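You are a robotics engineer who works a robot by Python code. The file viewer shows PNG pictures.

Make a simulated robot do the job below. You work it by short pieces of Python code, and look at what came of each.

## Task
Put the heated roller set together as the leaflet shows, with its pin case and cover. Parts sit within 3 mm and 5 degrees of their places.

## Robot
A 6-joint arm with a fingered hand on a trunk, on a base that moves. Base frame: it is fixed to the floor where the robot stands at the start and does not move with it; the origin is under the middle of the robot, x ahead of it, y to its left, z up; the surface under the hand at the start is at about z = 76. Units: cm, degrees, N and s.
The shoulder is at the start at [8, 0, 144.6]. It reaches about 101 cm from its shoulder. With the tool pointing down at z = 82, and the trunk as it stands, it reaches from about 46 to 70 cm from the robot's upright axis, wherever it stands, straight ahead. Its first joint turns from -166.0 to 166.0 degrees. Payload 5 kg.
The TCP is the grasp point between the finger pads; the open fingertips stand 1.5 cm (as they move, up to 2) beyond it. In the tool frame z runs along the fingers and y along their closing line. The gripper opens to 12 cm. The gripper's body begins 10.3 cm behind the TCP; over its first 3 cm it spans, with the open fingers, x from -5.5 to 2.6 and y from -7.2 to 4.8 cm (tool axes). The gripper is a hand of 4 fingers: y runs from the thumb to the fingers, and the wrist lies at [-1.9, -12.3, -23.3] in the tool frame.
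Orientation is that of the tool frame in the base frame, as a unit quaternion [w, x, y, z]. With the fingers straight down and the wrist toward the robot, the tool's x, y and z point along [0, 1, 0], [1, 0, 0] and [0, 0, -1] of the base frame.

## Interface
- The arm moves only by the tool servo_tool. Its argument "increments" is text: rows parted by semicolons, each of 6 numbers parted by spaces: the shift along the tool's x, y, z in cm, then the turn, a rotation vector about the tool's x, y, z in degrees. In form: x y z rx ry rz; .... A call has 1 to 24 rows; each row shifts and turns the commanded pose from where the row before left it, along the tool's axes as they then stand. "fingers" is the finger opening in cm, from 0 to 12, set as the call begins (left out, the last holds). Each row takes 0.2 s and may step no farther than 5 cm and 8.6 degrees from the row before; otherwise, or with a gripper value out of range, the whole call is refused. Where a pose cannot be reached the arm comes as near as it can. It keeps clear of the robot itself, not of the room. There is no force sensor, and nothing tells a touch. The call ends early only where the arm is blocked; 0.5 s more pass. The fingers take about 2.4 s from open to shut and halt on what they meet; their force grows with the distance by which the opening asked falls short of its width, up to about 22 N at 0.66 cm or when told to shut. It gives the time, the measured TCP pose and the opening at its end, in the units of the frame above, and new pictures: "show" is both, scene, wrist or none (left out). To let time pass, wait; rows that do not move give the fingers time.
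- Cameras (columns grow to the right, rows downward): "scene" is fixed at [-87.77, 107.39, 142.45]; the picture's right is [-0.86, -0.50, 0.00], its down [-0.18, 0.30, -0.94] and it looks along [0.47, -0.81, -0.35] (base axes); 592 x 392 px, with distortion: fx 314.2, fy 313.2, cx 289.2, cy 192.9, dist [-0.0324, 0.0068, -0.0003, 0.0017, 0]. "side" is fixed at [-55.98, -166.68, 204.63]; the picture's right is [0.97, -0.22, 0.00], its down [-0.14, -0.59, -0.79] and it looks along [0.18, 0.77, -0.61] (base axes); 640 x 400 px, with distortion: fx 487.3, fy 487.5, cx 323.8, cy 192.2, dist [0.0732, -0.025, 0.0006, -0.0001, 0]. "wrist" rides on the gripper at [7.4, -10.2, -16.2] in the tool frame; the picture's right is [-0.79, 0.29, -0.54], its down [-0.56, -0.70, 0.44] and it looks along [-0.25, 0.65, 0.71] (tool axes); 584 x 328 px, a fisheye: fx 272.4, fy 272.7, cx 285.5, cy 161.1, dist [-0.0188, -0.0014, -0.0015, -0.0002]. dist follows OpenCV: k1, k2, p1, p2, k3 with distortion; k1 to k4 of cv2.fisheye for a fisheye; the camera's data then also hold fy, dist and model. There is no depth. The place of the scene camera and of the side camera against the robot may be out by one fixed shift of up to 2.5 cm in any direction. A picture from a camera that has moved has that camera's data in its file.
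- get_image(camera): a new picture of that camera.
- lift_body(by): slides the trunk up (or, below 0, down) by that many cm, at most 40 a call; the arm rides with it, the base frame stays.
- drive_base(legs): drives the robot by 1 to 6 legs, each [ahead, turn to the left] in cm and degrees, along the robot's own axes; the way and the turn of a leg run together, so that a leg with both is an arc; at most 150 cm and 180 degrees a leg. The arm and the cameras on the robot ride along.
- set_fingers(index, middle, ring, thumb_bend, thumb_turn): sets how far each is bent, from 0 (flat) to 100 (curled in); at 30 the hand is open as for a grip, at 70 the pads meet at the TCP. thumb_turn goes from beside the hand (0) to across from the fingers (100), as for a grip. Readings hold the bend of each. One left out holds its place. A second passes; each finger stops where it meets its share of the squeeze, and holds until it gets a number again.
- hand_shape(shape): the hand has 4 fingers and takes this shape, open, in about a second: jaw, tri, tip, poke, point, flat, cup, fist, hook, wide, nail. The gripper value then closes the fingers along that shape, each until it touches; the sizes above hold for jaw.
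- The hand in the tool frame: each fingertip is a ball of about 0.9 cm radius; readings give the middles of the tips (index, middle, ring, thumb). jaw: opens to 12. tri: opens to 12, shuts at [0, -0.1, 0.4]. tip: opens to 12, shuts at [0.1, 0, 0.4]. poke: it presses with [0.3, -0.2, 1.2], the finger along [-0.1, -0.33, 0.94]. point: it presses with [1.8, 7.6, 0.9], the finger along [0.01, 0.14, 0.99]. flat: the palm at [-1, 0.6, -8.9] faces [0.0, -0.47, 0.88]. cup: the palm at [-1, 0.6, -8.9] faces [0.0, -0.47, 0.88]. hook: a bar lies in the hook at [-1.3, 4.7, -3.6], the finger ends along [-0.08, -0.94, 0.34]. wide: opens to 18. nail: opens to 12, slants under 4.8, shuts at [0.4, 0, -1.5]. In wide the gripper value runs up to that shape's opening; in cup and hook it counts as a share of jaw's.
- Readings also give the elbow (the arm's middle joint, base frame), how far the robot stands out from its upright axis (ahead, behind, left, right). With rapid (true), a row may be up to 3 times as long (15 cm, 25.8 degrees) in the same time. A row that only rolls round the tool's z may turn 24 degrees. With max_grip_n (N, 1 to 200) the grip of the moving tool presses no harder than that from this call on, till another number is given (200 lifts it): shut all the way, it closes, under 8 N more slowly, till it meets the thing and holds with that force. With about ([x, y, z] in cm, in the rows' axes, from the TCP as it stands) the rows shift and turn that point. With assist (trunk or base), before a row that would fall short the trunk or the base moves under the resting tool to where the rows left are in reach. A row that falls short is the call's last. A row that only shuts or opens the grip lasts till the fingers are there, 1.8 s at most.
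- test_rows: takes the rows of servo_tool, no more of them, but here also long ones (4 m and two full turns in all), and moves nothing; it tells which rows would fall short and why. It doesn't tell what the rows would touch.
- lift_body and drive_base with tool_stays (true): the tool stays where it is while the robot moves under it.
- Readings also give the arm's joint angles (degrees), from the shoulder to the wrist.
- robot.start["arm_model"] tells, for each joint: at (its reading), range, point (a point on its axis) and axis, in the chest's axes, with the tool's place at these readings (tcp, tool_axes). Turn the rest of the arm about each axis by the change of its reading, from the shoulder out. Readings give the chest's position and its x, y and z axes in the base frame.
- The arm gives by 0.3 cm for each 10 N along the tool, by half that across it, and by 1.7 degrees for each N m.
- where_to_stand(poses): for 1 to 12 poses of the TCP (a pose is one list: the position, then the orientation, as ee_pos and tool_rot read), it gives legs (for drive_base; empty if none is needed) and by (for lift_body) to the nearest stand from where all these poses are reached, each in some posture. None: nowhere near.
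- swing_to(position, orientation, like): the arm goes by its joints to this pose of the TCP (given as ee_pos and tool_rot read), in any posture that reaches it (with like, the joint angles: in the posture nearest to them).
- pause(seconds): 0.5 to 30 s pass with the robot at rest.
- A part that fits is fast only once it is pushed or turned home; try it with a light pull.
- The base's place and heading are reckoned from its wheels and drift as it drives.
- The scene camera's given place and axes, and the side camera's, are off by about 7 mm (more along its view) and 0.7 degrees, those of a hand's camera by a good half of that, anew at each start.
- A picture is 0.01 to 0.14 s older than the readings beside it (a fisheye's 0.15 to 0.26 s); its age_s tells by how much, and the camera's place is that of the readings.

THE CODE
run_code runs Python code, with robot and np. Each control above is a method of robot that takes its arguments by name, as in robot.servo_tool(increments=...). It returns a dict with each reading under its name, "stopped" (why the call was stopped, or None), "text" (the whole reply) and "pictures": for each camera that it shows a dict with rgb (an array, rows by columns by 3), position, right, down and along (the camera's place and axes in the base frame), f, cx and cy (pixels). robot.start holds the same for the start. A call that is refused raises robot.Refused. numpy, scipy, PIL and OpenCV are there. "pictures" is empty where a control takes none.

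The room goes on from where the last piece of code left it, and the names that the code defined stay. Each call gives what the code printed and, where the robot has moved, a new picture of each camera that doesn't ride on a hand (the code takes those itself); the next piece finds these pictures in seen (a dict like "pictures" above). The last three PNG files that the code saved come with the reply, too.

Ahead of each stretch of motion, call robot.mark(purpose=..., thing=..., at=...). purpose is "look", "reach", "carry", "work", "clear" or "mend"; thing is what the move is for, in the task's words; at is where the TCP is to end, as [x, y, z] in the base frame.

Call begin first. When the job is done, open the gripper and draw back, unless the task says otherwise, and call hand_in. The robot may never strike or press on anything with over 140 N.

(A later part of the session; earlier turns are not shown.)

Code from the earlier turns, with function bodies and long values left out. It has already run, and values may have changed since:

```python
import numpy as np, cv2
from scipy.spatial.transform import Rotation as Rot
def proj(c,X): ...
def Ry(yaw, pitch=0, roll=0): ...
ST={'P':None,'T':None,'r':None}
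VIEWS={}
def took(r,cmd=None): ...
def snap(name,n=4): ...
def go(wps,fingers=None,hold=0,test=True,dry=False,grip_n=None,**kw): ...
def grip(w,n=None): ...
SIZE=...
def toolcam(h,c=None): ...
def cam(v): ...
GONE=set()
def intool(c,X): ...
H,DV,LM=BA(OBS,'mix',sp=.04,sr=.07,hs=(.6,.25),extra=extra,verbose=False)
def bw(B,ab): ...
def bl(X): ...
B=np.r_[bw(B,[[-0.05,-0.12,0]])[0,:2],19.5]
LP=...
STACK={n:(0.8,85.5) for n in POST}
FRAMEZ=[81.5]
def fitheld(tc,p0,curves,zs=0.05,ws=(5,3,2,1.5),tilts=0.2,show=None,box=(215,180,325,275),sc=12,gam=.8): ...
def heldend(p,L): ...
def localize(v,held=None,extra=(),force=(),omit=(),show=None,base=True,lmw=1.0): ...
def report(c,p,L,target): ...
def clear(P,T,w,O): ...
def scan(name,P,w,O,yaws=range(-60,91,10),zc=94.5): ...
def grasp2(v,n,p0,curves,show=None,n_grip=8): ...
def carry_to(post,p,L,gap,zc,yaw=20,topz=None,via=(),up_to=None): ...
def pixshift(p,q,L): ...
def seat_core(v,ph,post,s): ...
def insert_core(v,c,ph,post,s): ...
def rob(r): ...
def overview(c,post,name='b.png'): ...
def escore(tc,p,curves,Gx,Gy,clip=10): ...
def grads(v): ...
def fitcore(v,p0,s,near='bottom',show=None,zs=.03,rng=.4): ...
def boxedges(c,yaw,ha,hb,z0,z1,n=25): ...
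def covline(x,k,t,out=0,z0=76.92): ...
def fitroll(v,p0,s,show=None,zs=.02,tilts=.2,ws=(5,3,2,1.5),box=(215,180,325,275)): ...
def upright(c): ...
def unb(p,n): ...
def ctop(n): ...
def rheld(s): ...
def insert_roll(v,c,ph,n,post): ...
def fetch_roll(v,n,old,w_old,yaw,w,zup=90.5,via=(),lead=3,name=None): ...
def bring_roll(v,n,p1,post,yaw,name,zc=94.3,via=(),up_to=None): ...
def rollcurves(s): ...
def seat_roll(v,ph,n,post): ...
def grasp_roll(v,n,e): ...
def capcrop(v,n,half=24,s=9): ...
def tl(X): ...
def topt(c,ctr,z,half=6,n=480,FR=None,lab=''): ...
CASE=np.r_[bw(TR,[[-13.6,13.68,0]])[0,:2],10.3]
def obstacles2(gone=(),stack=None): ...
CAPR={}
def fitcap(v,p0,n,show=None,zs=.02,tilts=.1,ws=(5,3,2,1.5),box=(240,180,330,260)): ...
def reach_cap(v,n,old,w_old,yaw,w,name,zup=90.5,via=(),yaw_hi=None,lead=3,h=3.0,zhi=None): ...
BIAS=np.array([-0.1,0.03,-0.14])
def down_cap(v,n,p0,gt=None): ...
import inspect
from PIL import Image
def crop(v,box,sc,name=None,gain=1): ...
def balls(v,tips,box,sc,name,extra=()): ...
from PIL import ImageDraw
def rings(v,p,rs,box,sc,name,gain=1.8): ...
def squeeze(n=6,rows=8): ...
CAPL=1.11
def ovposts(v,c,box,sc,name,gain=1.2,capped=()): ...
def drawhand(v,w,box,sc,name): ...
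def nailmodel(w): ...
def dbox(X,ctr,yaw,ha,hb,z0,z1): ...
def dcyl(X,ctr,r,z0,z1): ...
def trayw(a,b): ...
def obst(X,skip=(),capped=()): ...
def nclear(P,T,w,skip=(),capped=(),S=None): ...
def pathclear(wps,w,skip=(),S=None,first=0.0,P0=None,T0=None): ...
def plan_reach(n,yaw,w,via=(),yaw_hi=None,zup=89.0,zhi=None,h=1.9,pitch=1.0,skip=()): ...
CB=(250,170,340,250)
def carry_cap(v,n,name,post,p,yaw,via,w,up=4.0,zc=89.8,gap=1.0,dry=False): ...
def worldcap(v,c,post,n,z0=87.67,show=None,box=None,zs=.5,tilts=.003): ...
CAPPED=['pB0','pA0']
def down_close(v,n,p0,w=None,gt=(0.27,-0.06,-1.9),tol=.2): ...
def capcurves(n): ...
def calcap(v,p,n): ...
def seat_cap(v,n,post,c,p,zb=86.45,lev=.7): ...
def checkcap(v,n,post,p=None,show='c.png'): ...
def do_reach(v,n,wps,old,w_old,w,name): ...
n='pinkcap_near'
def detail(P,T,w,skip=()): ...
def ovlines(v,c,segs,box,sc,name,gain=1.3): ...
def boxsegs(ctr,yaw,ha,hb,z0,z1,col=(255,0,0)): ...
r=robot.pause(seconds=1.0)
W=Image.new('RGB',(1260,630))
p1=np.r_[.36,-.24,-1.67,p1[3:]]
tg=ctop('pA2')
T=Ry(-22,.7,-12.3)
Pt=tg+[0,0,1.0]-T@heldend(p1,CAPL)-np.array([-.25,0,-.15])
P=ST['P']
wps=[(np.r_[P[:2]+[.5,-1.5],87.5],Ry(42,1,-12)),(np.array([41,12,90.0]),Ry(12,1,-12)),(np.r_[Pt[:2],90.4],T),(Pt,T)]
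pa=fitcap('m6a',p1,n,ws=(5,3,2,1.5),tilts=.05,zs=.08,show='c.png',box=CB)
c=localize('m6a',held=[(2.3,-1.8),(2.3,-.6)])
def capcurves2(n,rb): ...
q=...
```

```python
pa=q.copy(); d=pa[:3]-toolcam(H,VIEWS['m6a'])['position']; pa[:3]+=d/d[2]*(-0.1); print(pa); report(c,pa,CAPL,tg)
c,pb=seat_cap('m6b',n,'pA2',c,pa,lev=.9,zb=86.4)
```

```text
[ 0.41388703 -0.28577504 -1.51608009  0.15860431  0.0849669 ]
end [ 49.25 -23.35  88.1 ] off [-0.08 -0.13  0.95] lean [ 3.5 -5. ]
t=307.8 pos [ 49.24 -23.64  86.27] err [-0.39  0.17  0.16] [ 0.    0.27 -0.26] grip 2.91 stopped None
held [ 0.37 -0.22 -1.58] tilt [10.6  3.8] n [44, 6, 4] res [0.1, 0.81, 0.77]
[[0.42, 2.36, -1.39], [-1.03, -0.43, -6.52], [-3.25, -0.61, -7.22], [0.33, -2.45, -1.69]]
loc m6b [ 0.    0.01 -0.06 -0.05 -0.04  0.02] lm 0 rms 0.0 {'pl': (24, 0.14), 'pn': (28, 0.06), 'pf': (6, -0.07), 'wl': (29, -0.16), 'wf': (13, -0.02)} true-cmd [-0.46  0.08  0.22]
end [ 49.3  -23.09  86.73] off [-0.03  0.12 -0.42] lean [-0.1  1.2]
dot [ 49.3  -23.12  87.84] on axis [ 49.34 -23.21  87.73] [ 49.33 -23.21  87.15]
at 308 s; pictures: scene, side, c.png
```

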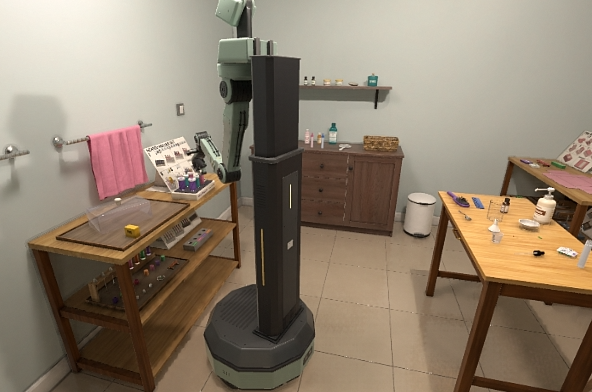

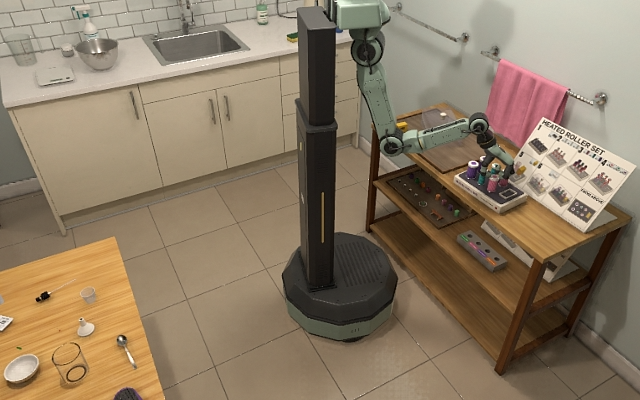

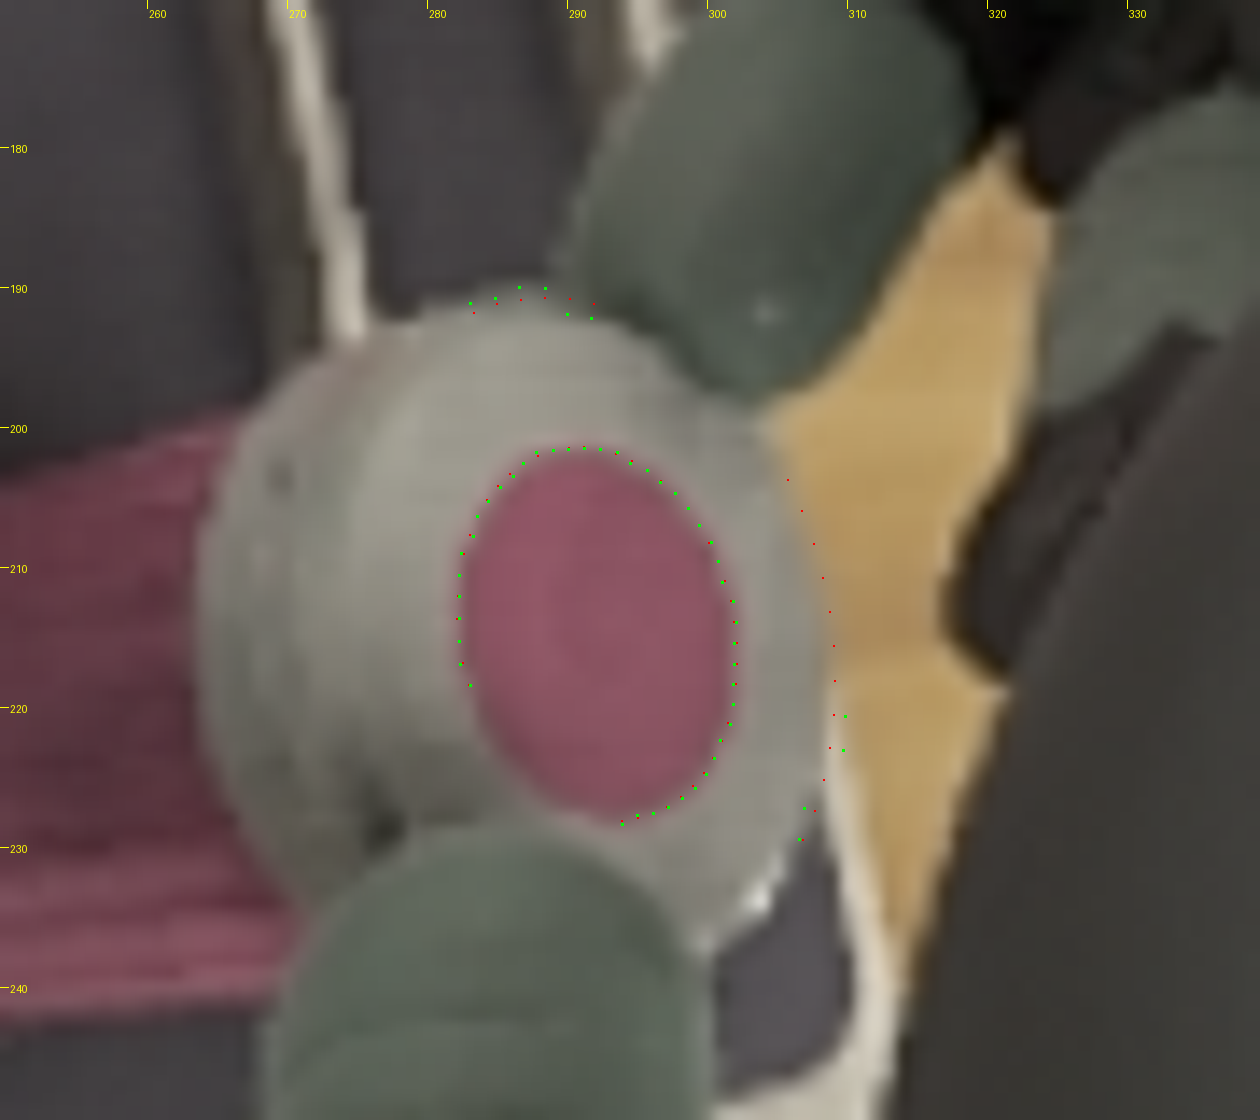

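```python
CAPPED.append('pA2'); STACK['pA2']=(1.78,87.7)
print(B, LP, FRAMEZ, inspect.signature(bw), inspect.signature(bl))
def basew(a,b,z=None):
    t=np.radians(BY); xy=BC+np.multiply.outer(a,[np.cos(t),np.sin(t)])+np.multiply.outer(b,[-np.sin(t),np.cos(t)])
    return xy if z is None else np.concatenate([xy,np.full(xy.shape[:-1]+(1,),z)],-1)
BC=np.array(B[:2]); BY=B[2] if B[2]>1 else np.degrees(B[2]); print(BC,BY)
import cv2
def rect(c,ctr,yaw,z,ha,hb,ppc=40,gain=1.2,grid=True,lab=''):
    # picture up = +a, picture left = +b
    na,nb=int(2*ha*ppc),int(2*hb*ppc); a=ha-(np.arange(na)+.5)/ppc; b=hb-(np.arange(nb)+.5)/ppc
    A_,B_=np.meshgrid(a,b,indexing='ij'); t=np.radians(yaw)
    X=np.stack([ctr[0]+A_*np.cos(t)-B_*np.sin(t),ctr[1]+A_*np.sin(t)+B_*np.cos(t),z+0*A_],-1).reshape(-1,3)
    u=proj(c,X).reshape(na,nb,2).astype(np.float32)
    im=cv2.remap(np.asarray(c['rgb'],np.float32),u[...,0],u[...,1],cv2.INTER_CUBIC)
    im=Image.fromarray(np.clip(im*gain,0,255).astype(np.uint8)); d=ImageDraw.Draw(im)
    if grid:
        for i in range(-int(ha),int(ha)+1):
            for j in range(-int(hb),int(hb)+1):
                x,y=(hb-j)*ppc,(ha-i)*ppc; d.ellipse([x-1.2,y-1.2,x+1.2,y+1.2],fill=(255,0,0) if i*j else (0,255,0))
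    d.text((3,3),lab,fill=(255,255,0)); return im
def tile(ims,nx,name):
    w,h=ims[0].size; W=Image.new('RGB',(w*nx,h*((len(ims)+nx-1)//nx)))
    for i,im in enumerate(ims): W.paste(im,((i%nx)*w,(i//nx)*h))
    W.save(name)
fc=basew(0,-9.4)
vs=['vB','vC','p2a','p3a','p4a','p5a','p6a','q5a','q6a','q5c','m6a','m6b']
tile([rect(cam(v),fc,BY,81.5,4.5,3.5,ppc=45,lab=v) for v in vs],4,'a.png')
```

```text
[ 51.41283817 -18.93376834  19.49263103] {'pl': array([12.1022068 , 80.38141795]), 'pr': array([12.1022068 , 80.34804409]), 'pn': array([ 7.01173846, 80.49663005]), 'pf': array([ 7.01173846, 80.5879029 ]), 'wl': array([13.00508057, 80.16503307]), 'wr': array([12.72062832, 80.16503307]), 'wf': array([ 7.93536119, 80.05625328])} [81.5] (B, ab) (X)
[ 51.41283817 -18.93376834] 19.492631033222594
at 308 s; pictures: a.png
```

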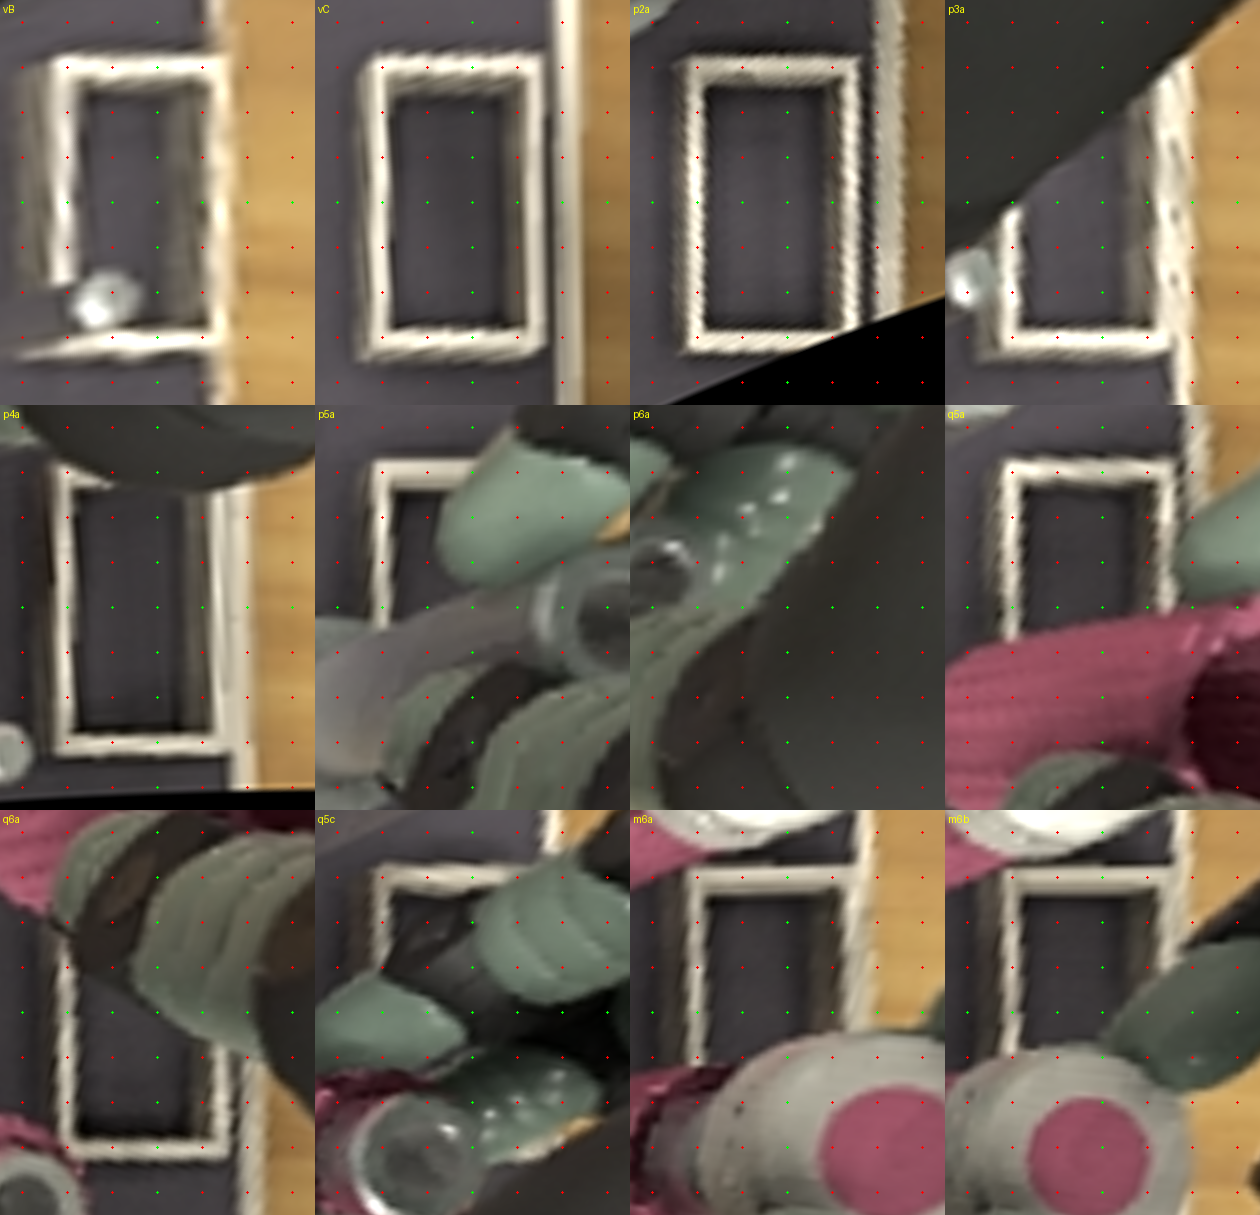

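```python
def samp(c,X):
    u=proj(c,X.reshape(-1,3)).astype(np.float32).reshape(X.shape[0],-1,2)
    return cv2.remap(np.asarray(c['rgb'],np.float32),u[...,0],u[...,1],cv2.INTER_CUBIC)
def wallprof(v,axis,pos,rng,z=81.5):
    c=cam(v); s=np.arange(-.6,.6,.01)+pos; t=np.linspace(*rng,25); S_,T_=np.meshgrid(s,t,indexing='ij')
    X=basew(T_,S_,z) if axis=='b' else basew(S_,T_,z)
    g=samp(c,X).mean((1,2)); k=g.argmax(); dg=np.gradient(g)
    return s[dg[:k].argmax()].round(2),s[k+dg[k:].argmin()].round(2)
for v,r in [('vC',(-2,2)),('p2a',(-2,2)),('p4a',(-2,2)),('q5a',(0,2.5)),('q6a',(-2.5,-1.2)),('m6a',(0,2.5)),('m6b',(0,2.5)),('p5a',(0,2.5))]:
    print(v,'left',wallprof(v,'b',-7.35,r),'right',wallprof(v,'b',-10.79,r),'far',wallprof(v,'a',3.03,(-9.3,-8)),'near',wallprof(v,'a',-3.05,(-9.8,-8)))
vs=[]
for v in VIEWS:
    try: cc=cam(v)
    except Exception as e: continue
    u=proj(cc,np.array([[CASE[0],CASE[1],81.35]]))[0]; d=np.r_[CASE[:2],81.35]-cc['position']
    if 20<u[0]<560 and 10<u[1]<318 and np.linalg.norm(d)<45 and d@cc['along']>0: vs.append(v); print(v,u.round(),np.linalg.norm(d).round(1),end='; ')
```

```text
vC left (np.float64(-7.52), np.float64(-7.14)) right (np.float64(-10.98), np.float64(-10.6)) far (np.float64(2.89), np.float64(3.25)) near (np.float64(-3.23), np.float64(-2.85))
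p2a left (np.float64(-7.52), np.float64(-7.2)) right (np.float64(-10.97), np.float64(-10.66)) far (np.float64(2.89), np.float64(3.25)) near (np.float64(-3.28), np.float64(-2.88))
p4a left (np.float64(-7.49), np.float64(-7.15)) right (np.float64(-10.83), np.float64(-10.62)) far (np.float64(2.66), np.float64(2.85)) near (np.float64(-3.27), np.float64(-2.86))
q5a left (np.float64(-7.53), np.float64(-7.2)) right (np.float64(-10.95), np.float64(-10.66)) far (np.float64(2.84), np.float64(3.31)) near (np.float64(-3.53), np.float64(-3.21))
q6a left (np.float64(-7.55), np.float64(-7.21)) right (np.float64(-11.03), np.float64(-10.68)) far (np.float64(3.6), np.float64(3.62)) near (np.float64(-3.27), np.float64(-2.84))
m6a left (np.float64(-7.54), np.float64(-7.21)) right (np.float64(-11.33), np.float64(-10.65)) far (np.float64(2.6), np.float64(3.23)) near (np.float64(-3.62), np.float64(-2.46))
m6b left (np.float64(-7.56), np.float64(-7.21)) right (np.float64(-10.98), np.float64(-10.65)) far (np.float64(2.63), np.float64(3.2)) near (np.float64(-2.47), np.float64(-2.46))
p5a left (np.float64(-7.57), np.float64(-7.23)) right (np.float64(-11.24), np.float64(-10.81)) far (np.float64(2.66), np.float64(3.3)) near (np.float64(-2.61), np.float64(-2.46))
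vA [113. 212.] 34.2; r3a [193. 203.] 22.6; r3b [212. 187.] 19.2; r3c [213. 187.] 19.2; n2a [157. 316.] 13.3; n6a [305. 277.] 21.7; n6b [360. 273.] 19.0; n6c [362. 282.] 18.6; n6d [362. 281.] 18.6; n6e [299. 285.] 22.1; n6f [299. 285.] 22.1;
at 308 s; pictures: none, as the robot has not moved
```

```python
FC=basew(0.0,-9.09); print(FC)
def ovcase(v,ctr,yaw,ha,hb,z0,z1,half=48,sc=6.5,c=None,gain=1.3):
    c=cam(v) if c is None else c; u=proj(c,np.array([[ctr[0],ctr[1],(z0+z1)/2]]))[0]; box=(int(u[0]-half),int(u[1]-half),int(u[0]+half),int(u[1]+half))
    sc=int(630/(2*half)); ovlines(v,c,boxsegs(ctr,yaw,ha,hb,z0,z1),box,sc,'t.png',gain=gain); im=Image.open('t.png').copy(); ImageDraw.Draw(im).text((3,3),v+str(box),fill=(255,255,255)); return im
for v in ['n6e','n6f','n6c','n6d']:
    try: localize(v,base=False,held=[(2.3,-1.8)])
    except Exception as e: print(v,e)
tile([ovcase(v,CASE,CASE[2],2.85,1.475,76.9,81.35,half=52) for v in ['r3a','r3b','n2a','n6f']],2,'a.png')
tile([ovcase(v,CASE,CASE[2],2.85,1.475,76.9,81.35,half=35) for v in ['vA','v2']],2,'b.png')
```

```text
[ 54.44604046 -27.50276968]
loc n6e [0. 0. 0. 0. 0. 0.] lm 0 rms 0.0 {} true-cmd [-0.19  0.05 -0.13]
loc n6f [0. 0. 0. 0. 0. 0.] lm 0 rms 0.0 {} true-cmd [-0.19  0.06 -0.14]
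loc n6c [0. 0. 0. 0. 0. 0.] lm 0 rms 0.0 {} true-cmd [-0.16  0.13  0.14]
loc n6d [0. 0. 0. 0. 0. 0.] lm 0 rms 0.0 {} true-cmd [-0.16  0.06  0.13]
at 308 s; pictures: a.png, t.png, b.png
```

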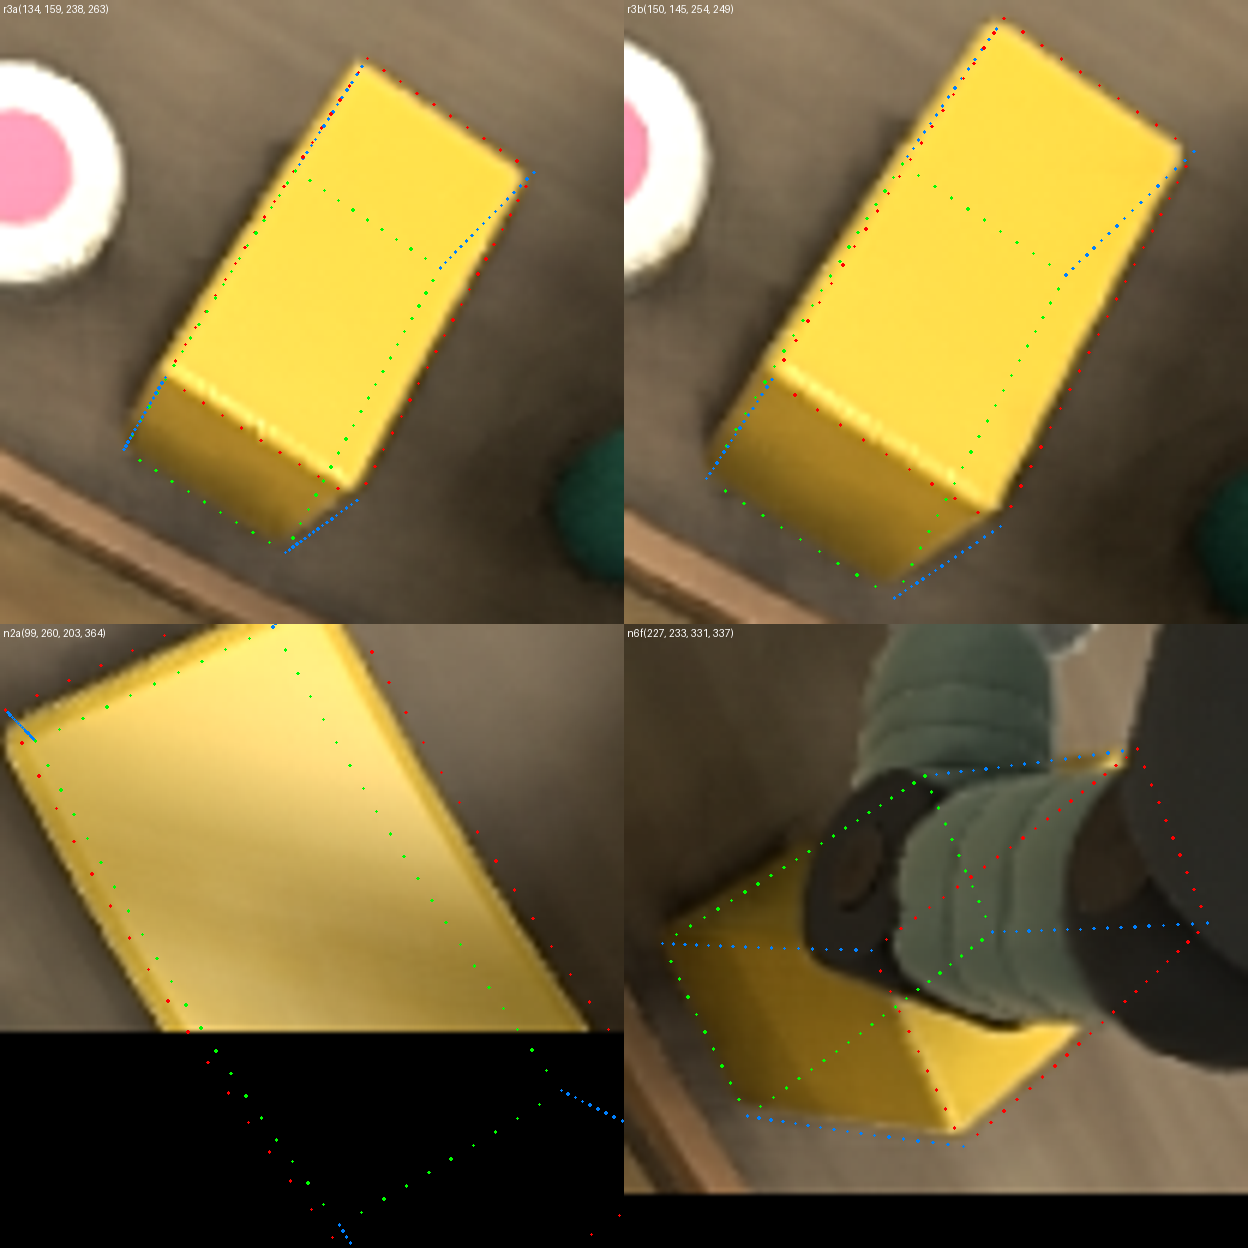

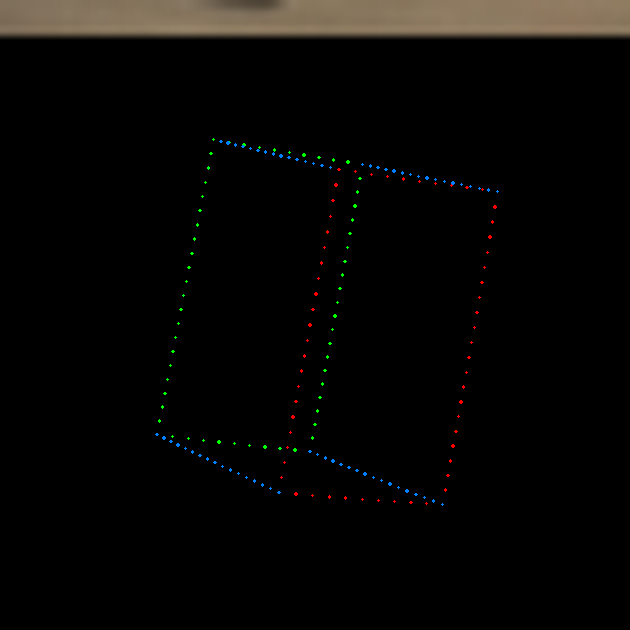

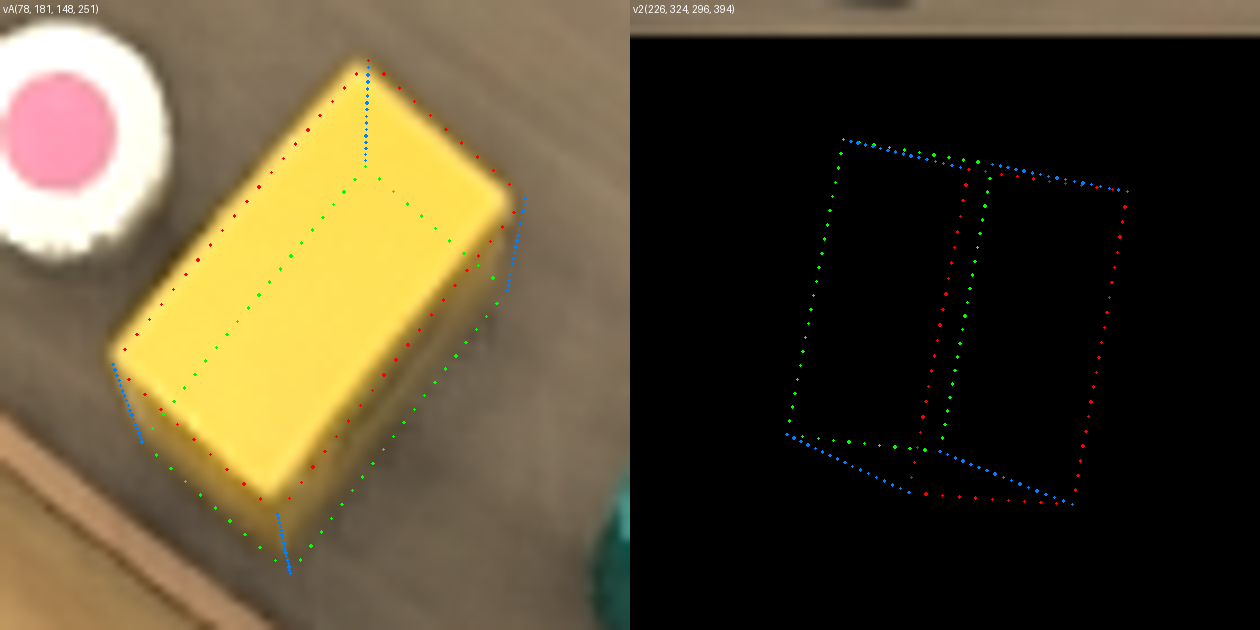

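```python
from scipy.spatial import ConvexHull
from scipy.optimize import least_squares
def boxverts(h,ch):
    V=[]
    for s in np.array(np.meshgrid([-1,1],[-1,1],[-1,1])).T.reshape(-1,3):
        for k in range(3):
            e=np.full(3,ch); e[k]=0; V.append(s*(np.array(h)-e))
    return np.array(V)
def silpts(C_,R_,h,ch,campos,step=.2,minlen=1.2):
    V=boxverts(h,ch); X=C_+V@R_.T; d=X-campos; w=C_-campos; w=w/np.linalg.norm(w); a=np.cross(w,[0,0,1.]+np.array([.01,0,0])); a/=np.linalg.norm(a); b=np.cross(w,a)
    q=np.c_[d@a,d@b]/(d@w)[:,None]; hv=ConvexHull(q).vertices; out=[]
    for i,j in zip(hv,np.roll(hv,-1)):
        L_=np.linalg.norm(V[i]-V[j])
        if L_<minlen: continue
        for t in np.arange(.25,L_-.24,step)/L_: out.append((i,j,t))
    return out
def occluded(X,campos,S):
    if S is None: return np.zeros(len(X),bool)
    d=X-campos; L_=np.linalg.norm(d,axis=1); d=d/L_[:,None]; e=S[:,:3]-campos; t=d@e.T
    dist=np.sqrt(np.maximum((e**2).sum(1)[None]-t**2,0)); return ((dist<S[:,3][None])&(t<L_[:,None]+1.5)).any(1)
def bil(im,u): return cv2.remap(im,u[...,0].astype(np.float32),u[...,1].astype(np.float32),cv2.INTER_CUBIC)
def yellow(c): return (c[...,0]+c[...,1]-2*c[...,2])/(c[...,0]+c[...,1]+c[...,2]+20)
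def boxobs(c,C_,R_,h,ch,w,S=None,mask=None):
    sp=silpts(C_,R_,h,ch,c['position']); V=boxverts(h,ch); I=np.array([s[0] for s in sp]); J=np.array([s[1] for s in sp]); t=np.array([s[2] for s in sp])[:,None]
    X=C_+(V[I]*(1-t)+V[J]*t)@R_.T; U=proj(c,X); Tn=proj(c,X+.02*(V[J]-V[I])@R_.T)-U; N=np.c_[Tn[:,1],-Tn[:,0]]; N/=np.linalg.norm(N,axis=1)[:,None]
    N*=np.sign(((U-proj(c,C_[None]))*N).sum(1))[:,None]
    s=np.arange(-w-2.5,w+2.51,.25); im=np.asarray(c['rgb'],np.float32); pr=bil(im,U[:,None]+s[None,:,None]*N[:,None]); y=yellow(pr)
    ok=~occluded(X,c['position'],S)&(U[:,0]>4)&(U[:,0]<im.shape[1]-5)&(U[:,1]>4)&(U[:,1]<im.shape[0]-5); off=np.zeros(len(U))
    if mask is not None: ok&=mask(U)
    for k in range(len(U)):
        g=y[k,:-16]-y[k,16:]; g[np.abs(s[8:-8])>w]=-9; m=g.argmax()+8
        if g.max()<.12 or y[k,m-8]<.42: ok[k]=False; continue
        a_,b_=pr[k,max(m-10,0)],pr[k,min(m+10,len(s)-1)]; dv=a_-b_; f=(pr[k]-b_)@dv/(dv@dv); idx=[i for i in range(max(m-8,0),min(m+8,len(s)-1)) if f[i]>=.5>f[i+1]]
        if not idx: ok[k]=False; continue
        i=min(idx,key=lambda i:abs(i-m)); off[k]=s[i]+.25*(f[i]-.5)/(f[i]-f[i+1])
    return I[ok],J[ok],t[ok],(U+off[:,None]*N)[ok],N[ok]
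def boxres(c,ob,C_,R_,h,ch):
    I,J,t,U,N=ob; V=boxverts(h,ch); return ((proj(c,C_+(V[I]*(1-t)+V[J]*t)@R_.T)-U)*N).sum(1)
def Rz(d): return Rot.from_euler('z',d,degrees=True).as_matrix()
def showbox(c,ob,C_,R_,h,ch,half=52,name=None,gain=1.3,W=630):
    u=proj(c,C_[None])[0]; box=(int(u[0]-half),int(u[1]-half),int(u[0]+half),int(u[1]+half)); sc=W//(2*half)
    im=Image.fromarray(np.clip(np.asarray(c['rgb'])*gain,0,255).astype(np.uint8)).crop(box).resize((2*half*sc,)*2,Image.BICUBIC); d=ImageDraw.Draw(im); V=boxverts(h,ch)
    for i,j,t in silpts(C_,R_,h,ch,c['position']):
        q=(proj(c,(C_+(V[i]*(1-t)+V[j]*t)@R_.T)[None])[0]+.5-box[:2])*sc; d.ellipse([q[0]-1,q[1]-1,q[0]+1,q[1]+1],fill=(255,0,0))
    for q in (ob[3]+.5-box[:2])*sc: d.ellipse([q[0]-1,q[1]-1,q[0]+1,q[1]+1],fill=(0,255,0))
    if name: im.save(name)
    return im
def handS(c,w,m=.35):
    S=nailmodel(w)[0][:72].copy(); S[:,3]+=m; S[:,:3]=c['Pt']+S[:,:3]@c['Tt'].T; return S
vs=['vA','r3a','r3b','n2a','n6a','n6f']; cs={v:cam(v) for v in vs}; Ss={v:(handS(cs[v],4.2 if v=='n6a' else 2.9) if v.startswith('n6') else None) for v in vs}
x=np.r_[CASE[0],CASE[1]+.1,CASE[2],2.8,1.45,81.35,np.zeros(3*len(vs))]; CH_=.12
def unpack(x,k): return np.r_[x[:2],(x[5]+76.9)/2]+x[6+3*k:9+3*k],Rz(x[2]),np.r_[x[3],x[4],(x[5]-76.9)/2]
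for w in (4,2.5,1.5):
    obs={v:boxobs(cs[v],*unpack(x,k),CH_,w,Ss[v]) for k,v in enumerate(vs)}
    f=lambda x:np.concatenate([boxres(cs[v],obs[v],*unpack(x,k),CH_) for k,v in enumerate(vs)]+[x[6:]/.05])
    x=least_squares(f,x,loss='soft_l1',f_scale=.4).x
print(x[:6].round(2),x[6:].reshape(-1,3).round(2),np.sqrt(np.mean(f(x)**2)))
tile([showbox(cs[v],obs[v],*unpack(x,k),CH_,half=52,W=420) for k,v in enumerate(vs)],3,'a.png'); XCASE=x[:6].copy()
```

```text
[32.11 36.44 10.02  2.76  1.48 81.51] [[ 0.05  0.15 -0.18]
 [-0.   -0.03  0.02]
 [-0.01 -0.01  0.02]
 [-0.    0.01  0.03]
 [ 0.02 -0.01  0.01]
 [-0.12  0.01 -0.03]] 0.7535411204588538
at 308 s; pictures: a.png
```

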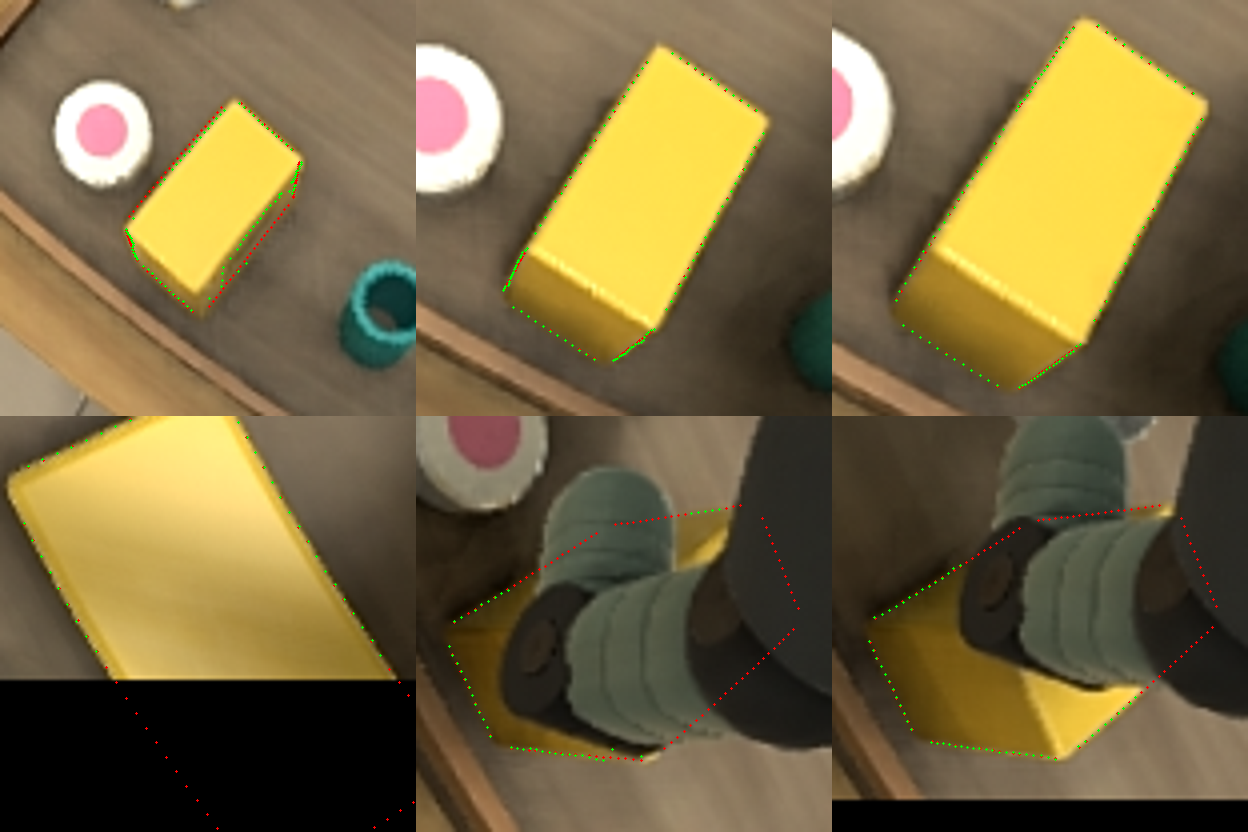

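```python
CASE=np.array([32.11,36.44,10.0]); HC=np.array([2.76,1.47,2.3])
P=ST['P']; robot.mark(purpose='clear',thing='pink cap',at=[float(P[0]),float(P[1]),91.0]); grip(4.2)
snap('m6c',8); c=localize('m6c',held=[(2.3,-1.8),(2.3,-.6)])
checkcap('m6c','pinkcap_near','pA2'); checkcap('m6c','pinkcap_far','pB2',show=None); checkcap('m6c','tealcap2','pA1',show=None)
Tc=Ry(10,0.7,0); Ph=np.r_[CASE[:2],85.5]-BIAS
wps=[(np.r_[P[:2],91.3],ST['T']),(np.array([41,10,91.0]),Ry(-3,.7,-4)),(Ph+[0,0,3.5],Tc),(Ph,Tc)]
pathclear(wps,4.2,skip=['pA2']); go(wps,hold=0,blend=3,dry=True); go(wps+[(Ph-[0,0,5.5],Tc)],hold=0,blend=3,dry=True)
```

```text
t=309.3 pos [ 49.33 -23.72  85.95] err [-0.3   0.09 -0.16] [-0.06  0.36 -0.26] grip 4.21 stopped None
  tips [[0.32, 3.08, -1.35], [-1.04, -0.3, -5.66], [-3.35, -0.8, -6.66], [0.18, -3.19, -1.56]] [66.0, 93.0, 96.0, 47.0, 100.0]
loc m6c [ 0.02  0.01 -0.03 -0.1   0.03  0.11] lm 0 rms 0.0 {'pl': (24, 0.07), 'pn': (28, 0.03), 'pf': (6, -0.03), 'wl': (29, -0.04), 'wf': (13, -0.1)} true-cmd [-0.38  0.02 -0.09]
held [ 0.34 -0.31 -1.89] tilt [10.1  4.5] n [44, 6, 4] res [0.12, 0.65, 1.05]
pA2 dot [ 49.33 -23.12  87.85] on axis [ 49.36 -23.2   87.76] [ 49.33 -23.21] lean [0.4 0.4]
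held [ 4.66  4.86 -2.88] tilt [9.8 3.6] n [44, 6, 12] res [0.1, 0.57, 0.27]
pB2 dot [ 55.79 -20.96  87.73] on axis [ 55.77 -20.94  87.76] [ 55.77 -20.93] lean [-0.6  0.4]
held [ 4.45 -3.98 -2.27] tilt [9.9 3.9] n [44, 6, 12] res [0.1, 1.04, 0.22]
pA1 dot [ 47.46 -17.93  87.82] on axis [ 47.46 -17.92  87.84] [ 47.46 -17.92] lean [-0.3  0.4]
clear [(1.44, 'pB2'), (4.01, 'pB0'), (5.43, 'cover'), (4.88, 'case')]
20 rows ok
22 rows ok
at 309 s; pictures: scene, side, c.png
```

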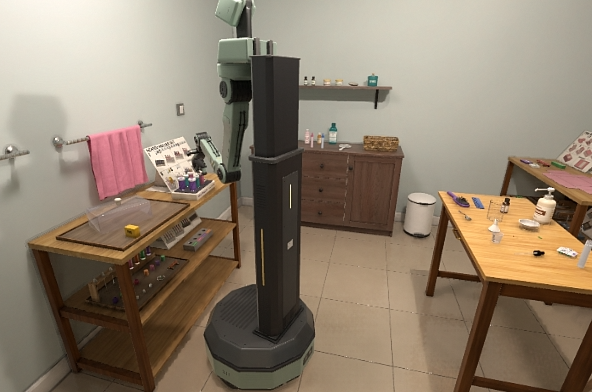

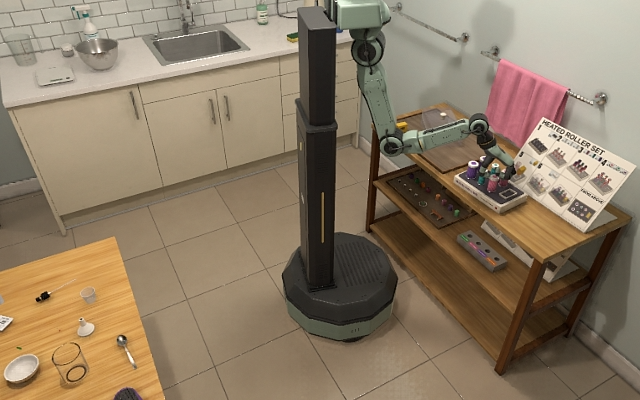

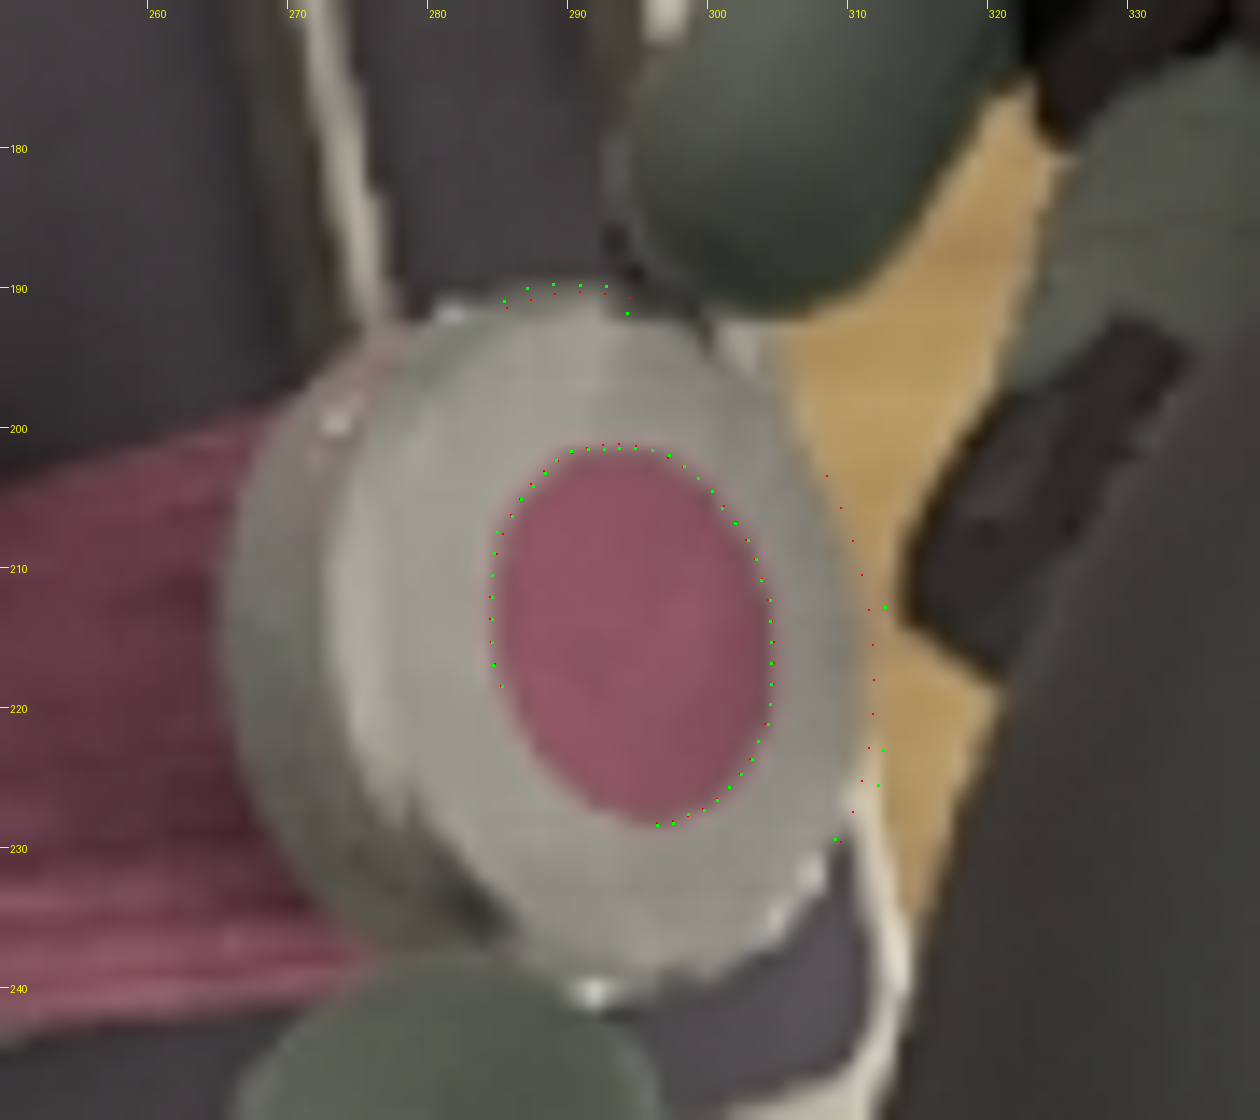

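```python
robot.mark(purpose='reach',thing='pin case',at=[float(CASE[0]),float(CASE[1]),80.6])
go(wps,hold=0,blend=3)
Pk,Tk=ST['P'].copy(),ST['T'].copy()
r=robot.hand_shape(shape='tri'); took(r); ST['P'],ST['T']=Pk,Tk; print(r['fingertips'])
snap('s1a',8); c=localize('s1a',base=False,held=[])
def trimodel(tips,m=.3):
    S=[]
    i_,m_,r_,t_=[np.array(t,float) for t in tips]
    ch=[[(t_,.95),(t_+[0,-.9,-2.8],1.2),(np.array([-.3,min(-5.2,t_[1]*.75-1.2),-6.3]),1.5),(np.array([-.5,-4.5,-10.5]),2.4)],
        [(i_,.92),(i_+[0,1.2,-2.0],1.0),(i_*[1,.6,1]+[0,3.2,-4.9],1.1),(np.array([1,3.4,-10]),1.4)],
        [(m_,.92),(m_+[0,1.2,-2.0],1.0),(m_*[1,.6,1]+[0,3.2,-4.9],1.1),(np.array([-1.3,3.4,-10]),1.4)],
        [(r_,.9),(np.array([-3.4,.6,-4.3]),1.0),(np.array([-3.5,3.6,-4.8]),1.1),(np.array([-3.6,3.4,-10]),1.4)],
        [(np.array([0,-4.6,-7.]),1.9),(np.array([0,-2.5,-10]),2.5)]]
    for c_ in ch:
        for (a,ra),(b,rb) in zip(c_[:-1],c_[1:]):
            for t in np.linspace(0,1,6): S.append(np.r_[a*(1-t)+b*t,ra*(1-t)+rb*t+m])
    return np.array(S)
def fitcase(v,q0,ws=(4,2.5,1.5),ps=(1,1,.02),rs=(.002,.002,.1),show='c.png',mask=None,half=60):
    # q: centre in tool frame, rotation matrix in tool frame
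    tc=toolcam(H,VIEWS[v]); tc['rgb']=VIEWS[v]['rgb']; S=trimodel(VIEWS[v]['read']['fingertips']); C0,R0_=q0; x=np.zeros(6)
    un=lambda x:(C0+x[:3],Rot.from_rotvec(x[3:]).as_matrix()@R0_,HC)
    for w in ws:
        ob=boxobs(tc,*un(x),CH_,w,S,mask); f=lambda x:np.r_[boxres(tc,ob,*un(x),CH_),x[:3]/ps*.5,x[3:]/rs*.5]
        x=least_squares(f,x,loss='soft_l1',f_scale=.4).x
    C_,R_,_=un(x); print('case',C_.round(2),'rot',np.degrees(Rot.from_matrix(R_@RCT.T).as_rotvec()).round(1),'n',len(ob[0]),'rms',np.sqrt(np.mean(f(x)[:-6]**2)).round(2))
    if show: showbox(tc,ob,C_,R_,HC,CH_,half=half,name=show,W=1200,gain=1.4)
    return C_,R_
RCT=Ry(0).T@Rz(0)
q=fitcase('s1a',(intool(c,np.r_[CASE[:2],79.2]),c['Tt'].T@Rz(CASE[2]))); print('map',intool(c,np.r_[CASE[:2],79.2]).round(2))
```

```text
t=313.8 pos [31.98 36.49 85.65] err [-0.23  0.08  0.01] [-0.17  0.28 -0.02] grip 4.22 stopped None
t=314.7 pos [31.98 36.47 85.66] err [0. 0. 0.] [0. 0. 0.] grip 11.27 stopped None
[[0.99, 6.57, 0.44], [-1.07, 5.93, 0.51], [-3.35, -0.8, -6.66], [0.1, -6.9, 0.29]]
loc s1a [0. 0. 0. 0. 0. 0.] lm 0 rms 0.0 {} true-cmd [-0.23  0.03  0.02]
case [ 0.34 -0.2   5.93] rot [0.4 0.6 2.3] n 100 rms 1.0
map [-0.02  0.08  6.47]
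at 315 s; pictures: scene, side, c.png
```

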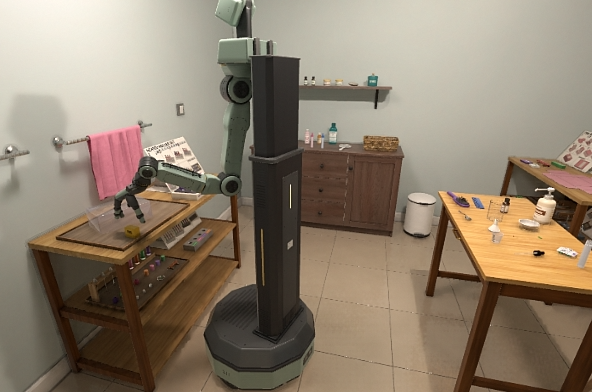

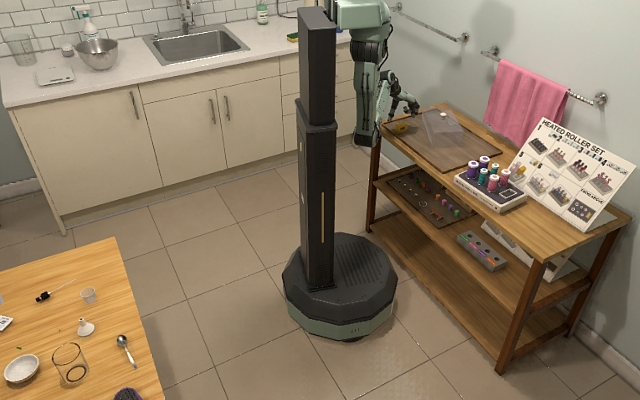

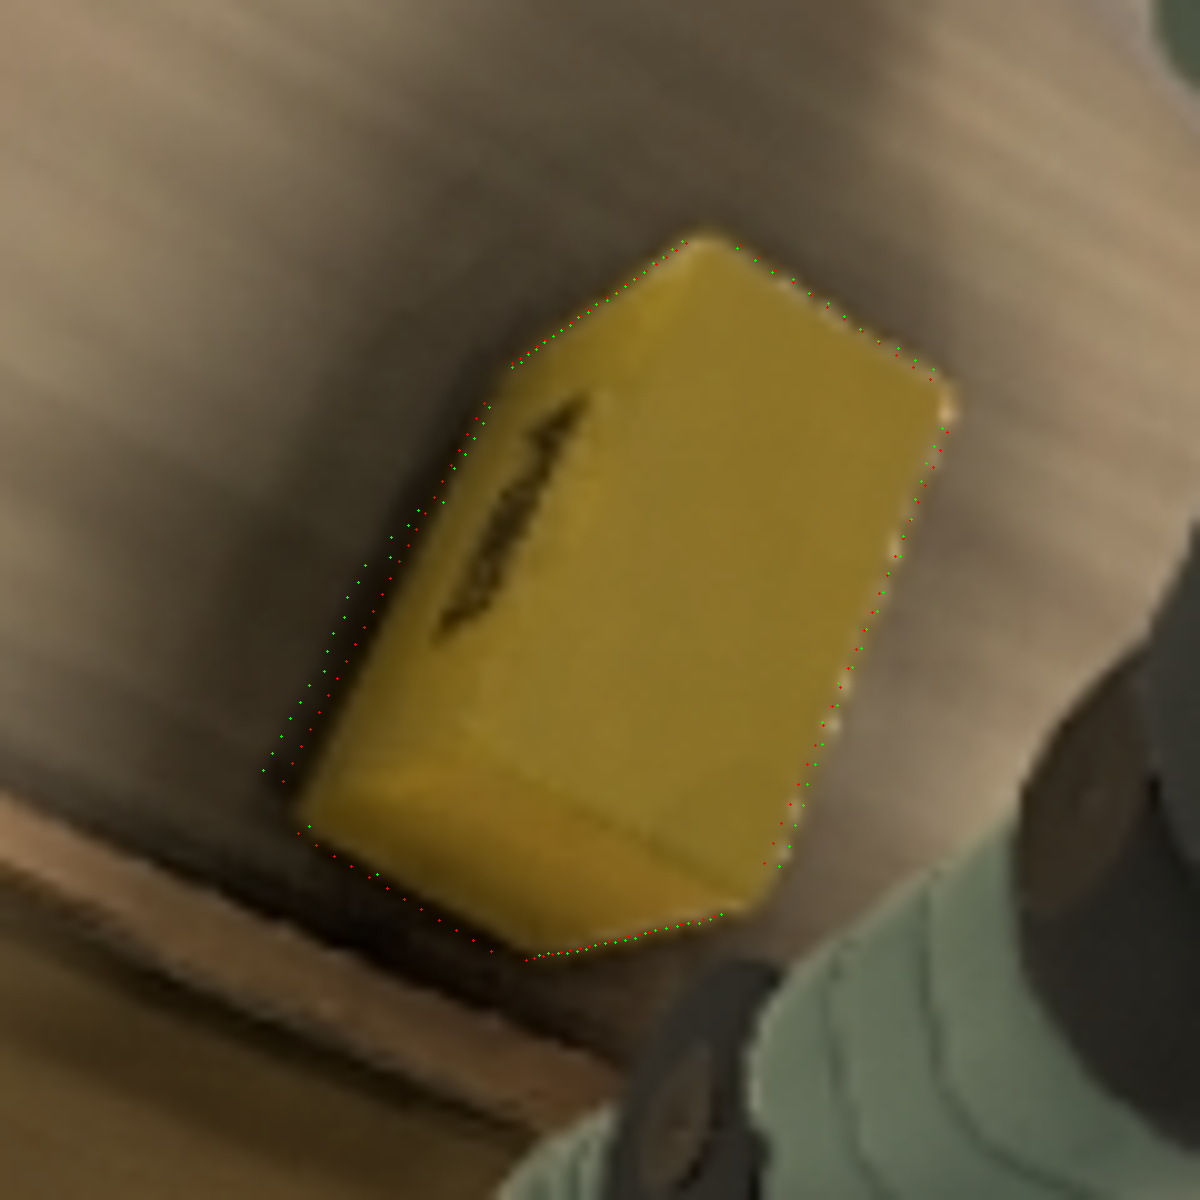

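```python
def fitcase(v,q0,ws=(4,2.5,1.5),ps=(1,1,.01),rs=(.001,.001,.1),show='c.png',mask=None,half=60,bottom=True):
    tc=toolcam(H,VIEWS[v]); tc['rgb']=VIEWS[v]['rgb']; S=trimodel(VIEWS[v]['read']['fingertips']); C0,R0_=q0; x=np.zeros(6); V=boxverts(HC,CH_)
    un=lambda x:(C0+x[:3],Rot.from_rotvec(x[3:]).as_matrix()@R0_,HC)
    for w in ws:
        ob=boxobs(tc,*un(x),CH_,w,S,mask)
        if not bottom:
            k=~((V[ob[0],2]<0)&(V[ob[1],2]<0)); ob=tuple(o[k] for o in ob)
        def f(x):
            r=boxres(tc,ob,*un(x),CH_); r=np.sign(r)*np.sqrt(2*.16*(np.sqrt(1+r*r/.16)-1)); return np.r_[r,x[:3]/ps*.5,x[3:]/rs*.5]
        x=least_squares(f,x).x
    C_,R_,_=un(x); print('case',C_.round(2),'rot',np.degrees(Rot.from_matrix(R_@RCT.T).as_rotvec()).round(1),'n',len(ob[0]),'rms',np.sqrt(np.mean(f(x)[:-6]**2)).round(2))
    if show: showbox(tc,ob,C_,R_,HC,CH_,half=half,name=show,W=1200,gain=1.4)
    return C_,R_
q0=(intool(c,np.r_[CASE[:2],79.2]),c['Tt'].T@Rz(CASE[2]))
fitcase('s1a',q0,ps=(1,1,1),bottom=False,show=None)
q=fitcase('s1a',q0,bottom=False)
```

```text
case [ 0.19 -0.06  6.15] rot [ 0.4 -0.   0. ] n 76 rms 0.21
case [0.05 0.11 6.46] rot [ 0.4 -0.  -1.4] n 76 rms 0.3
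at 315 s; pictures: c.png
```

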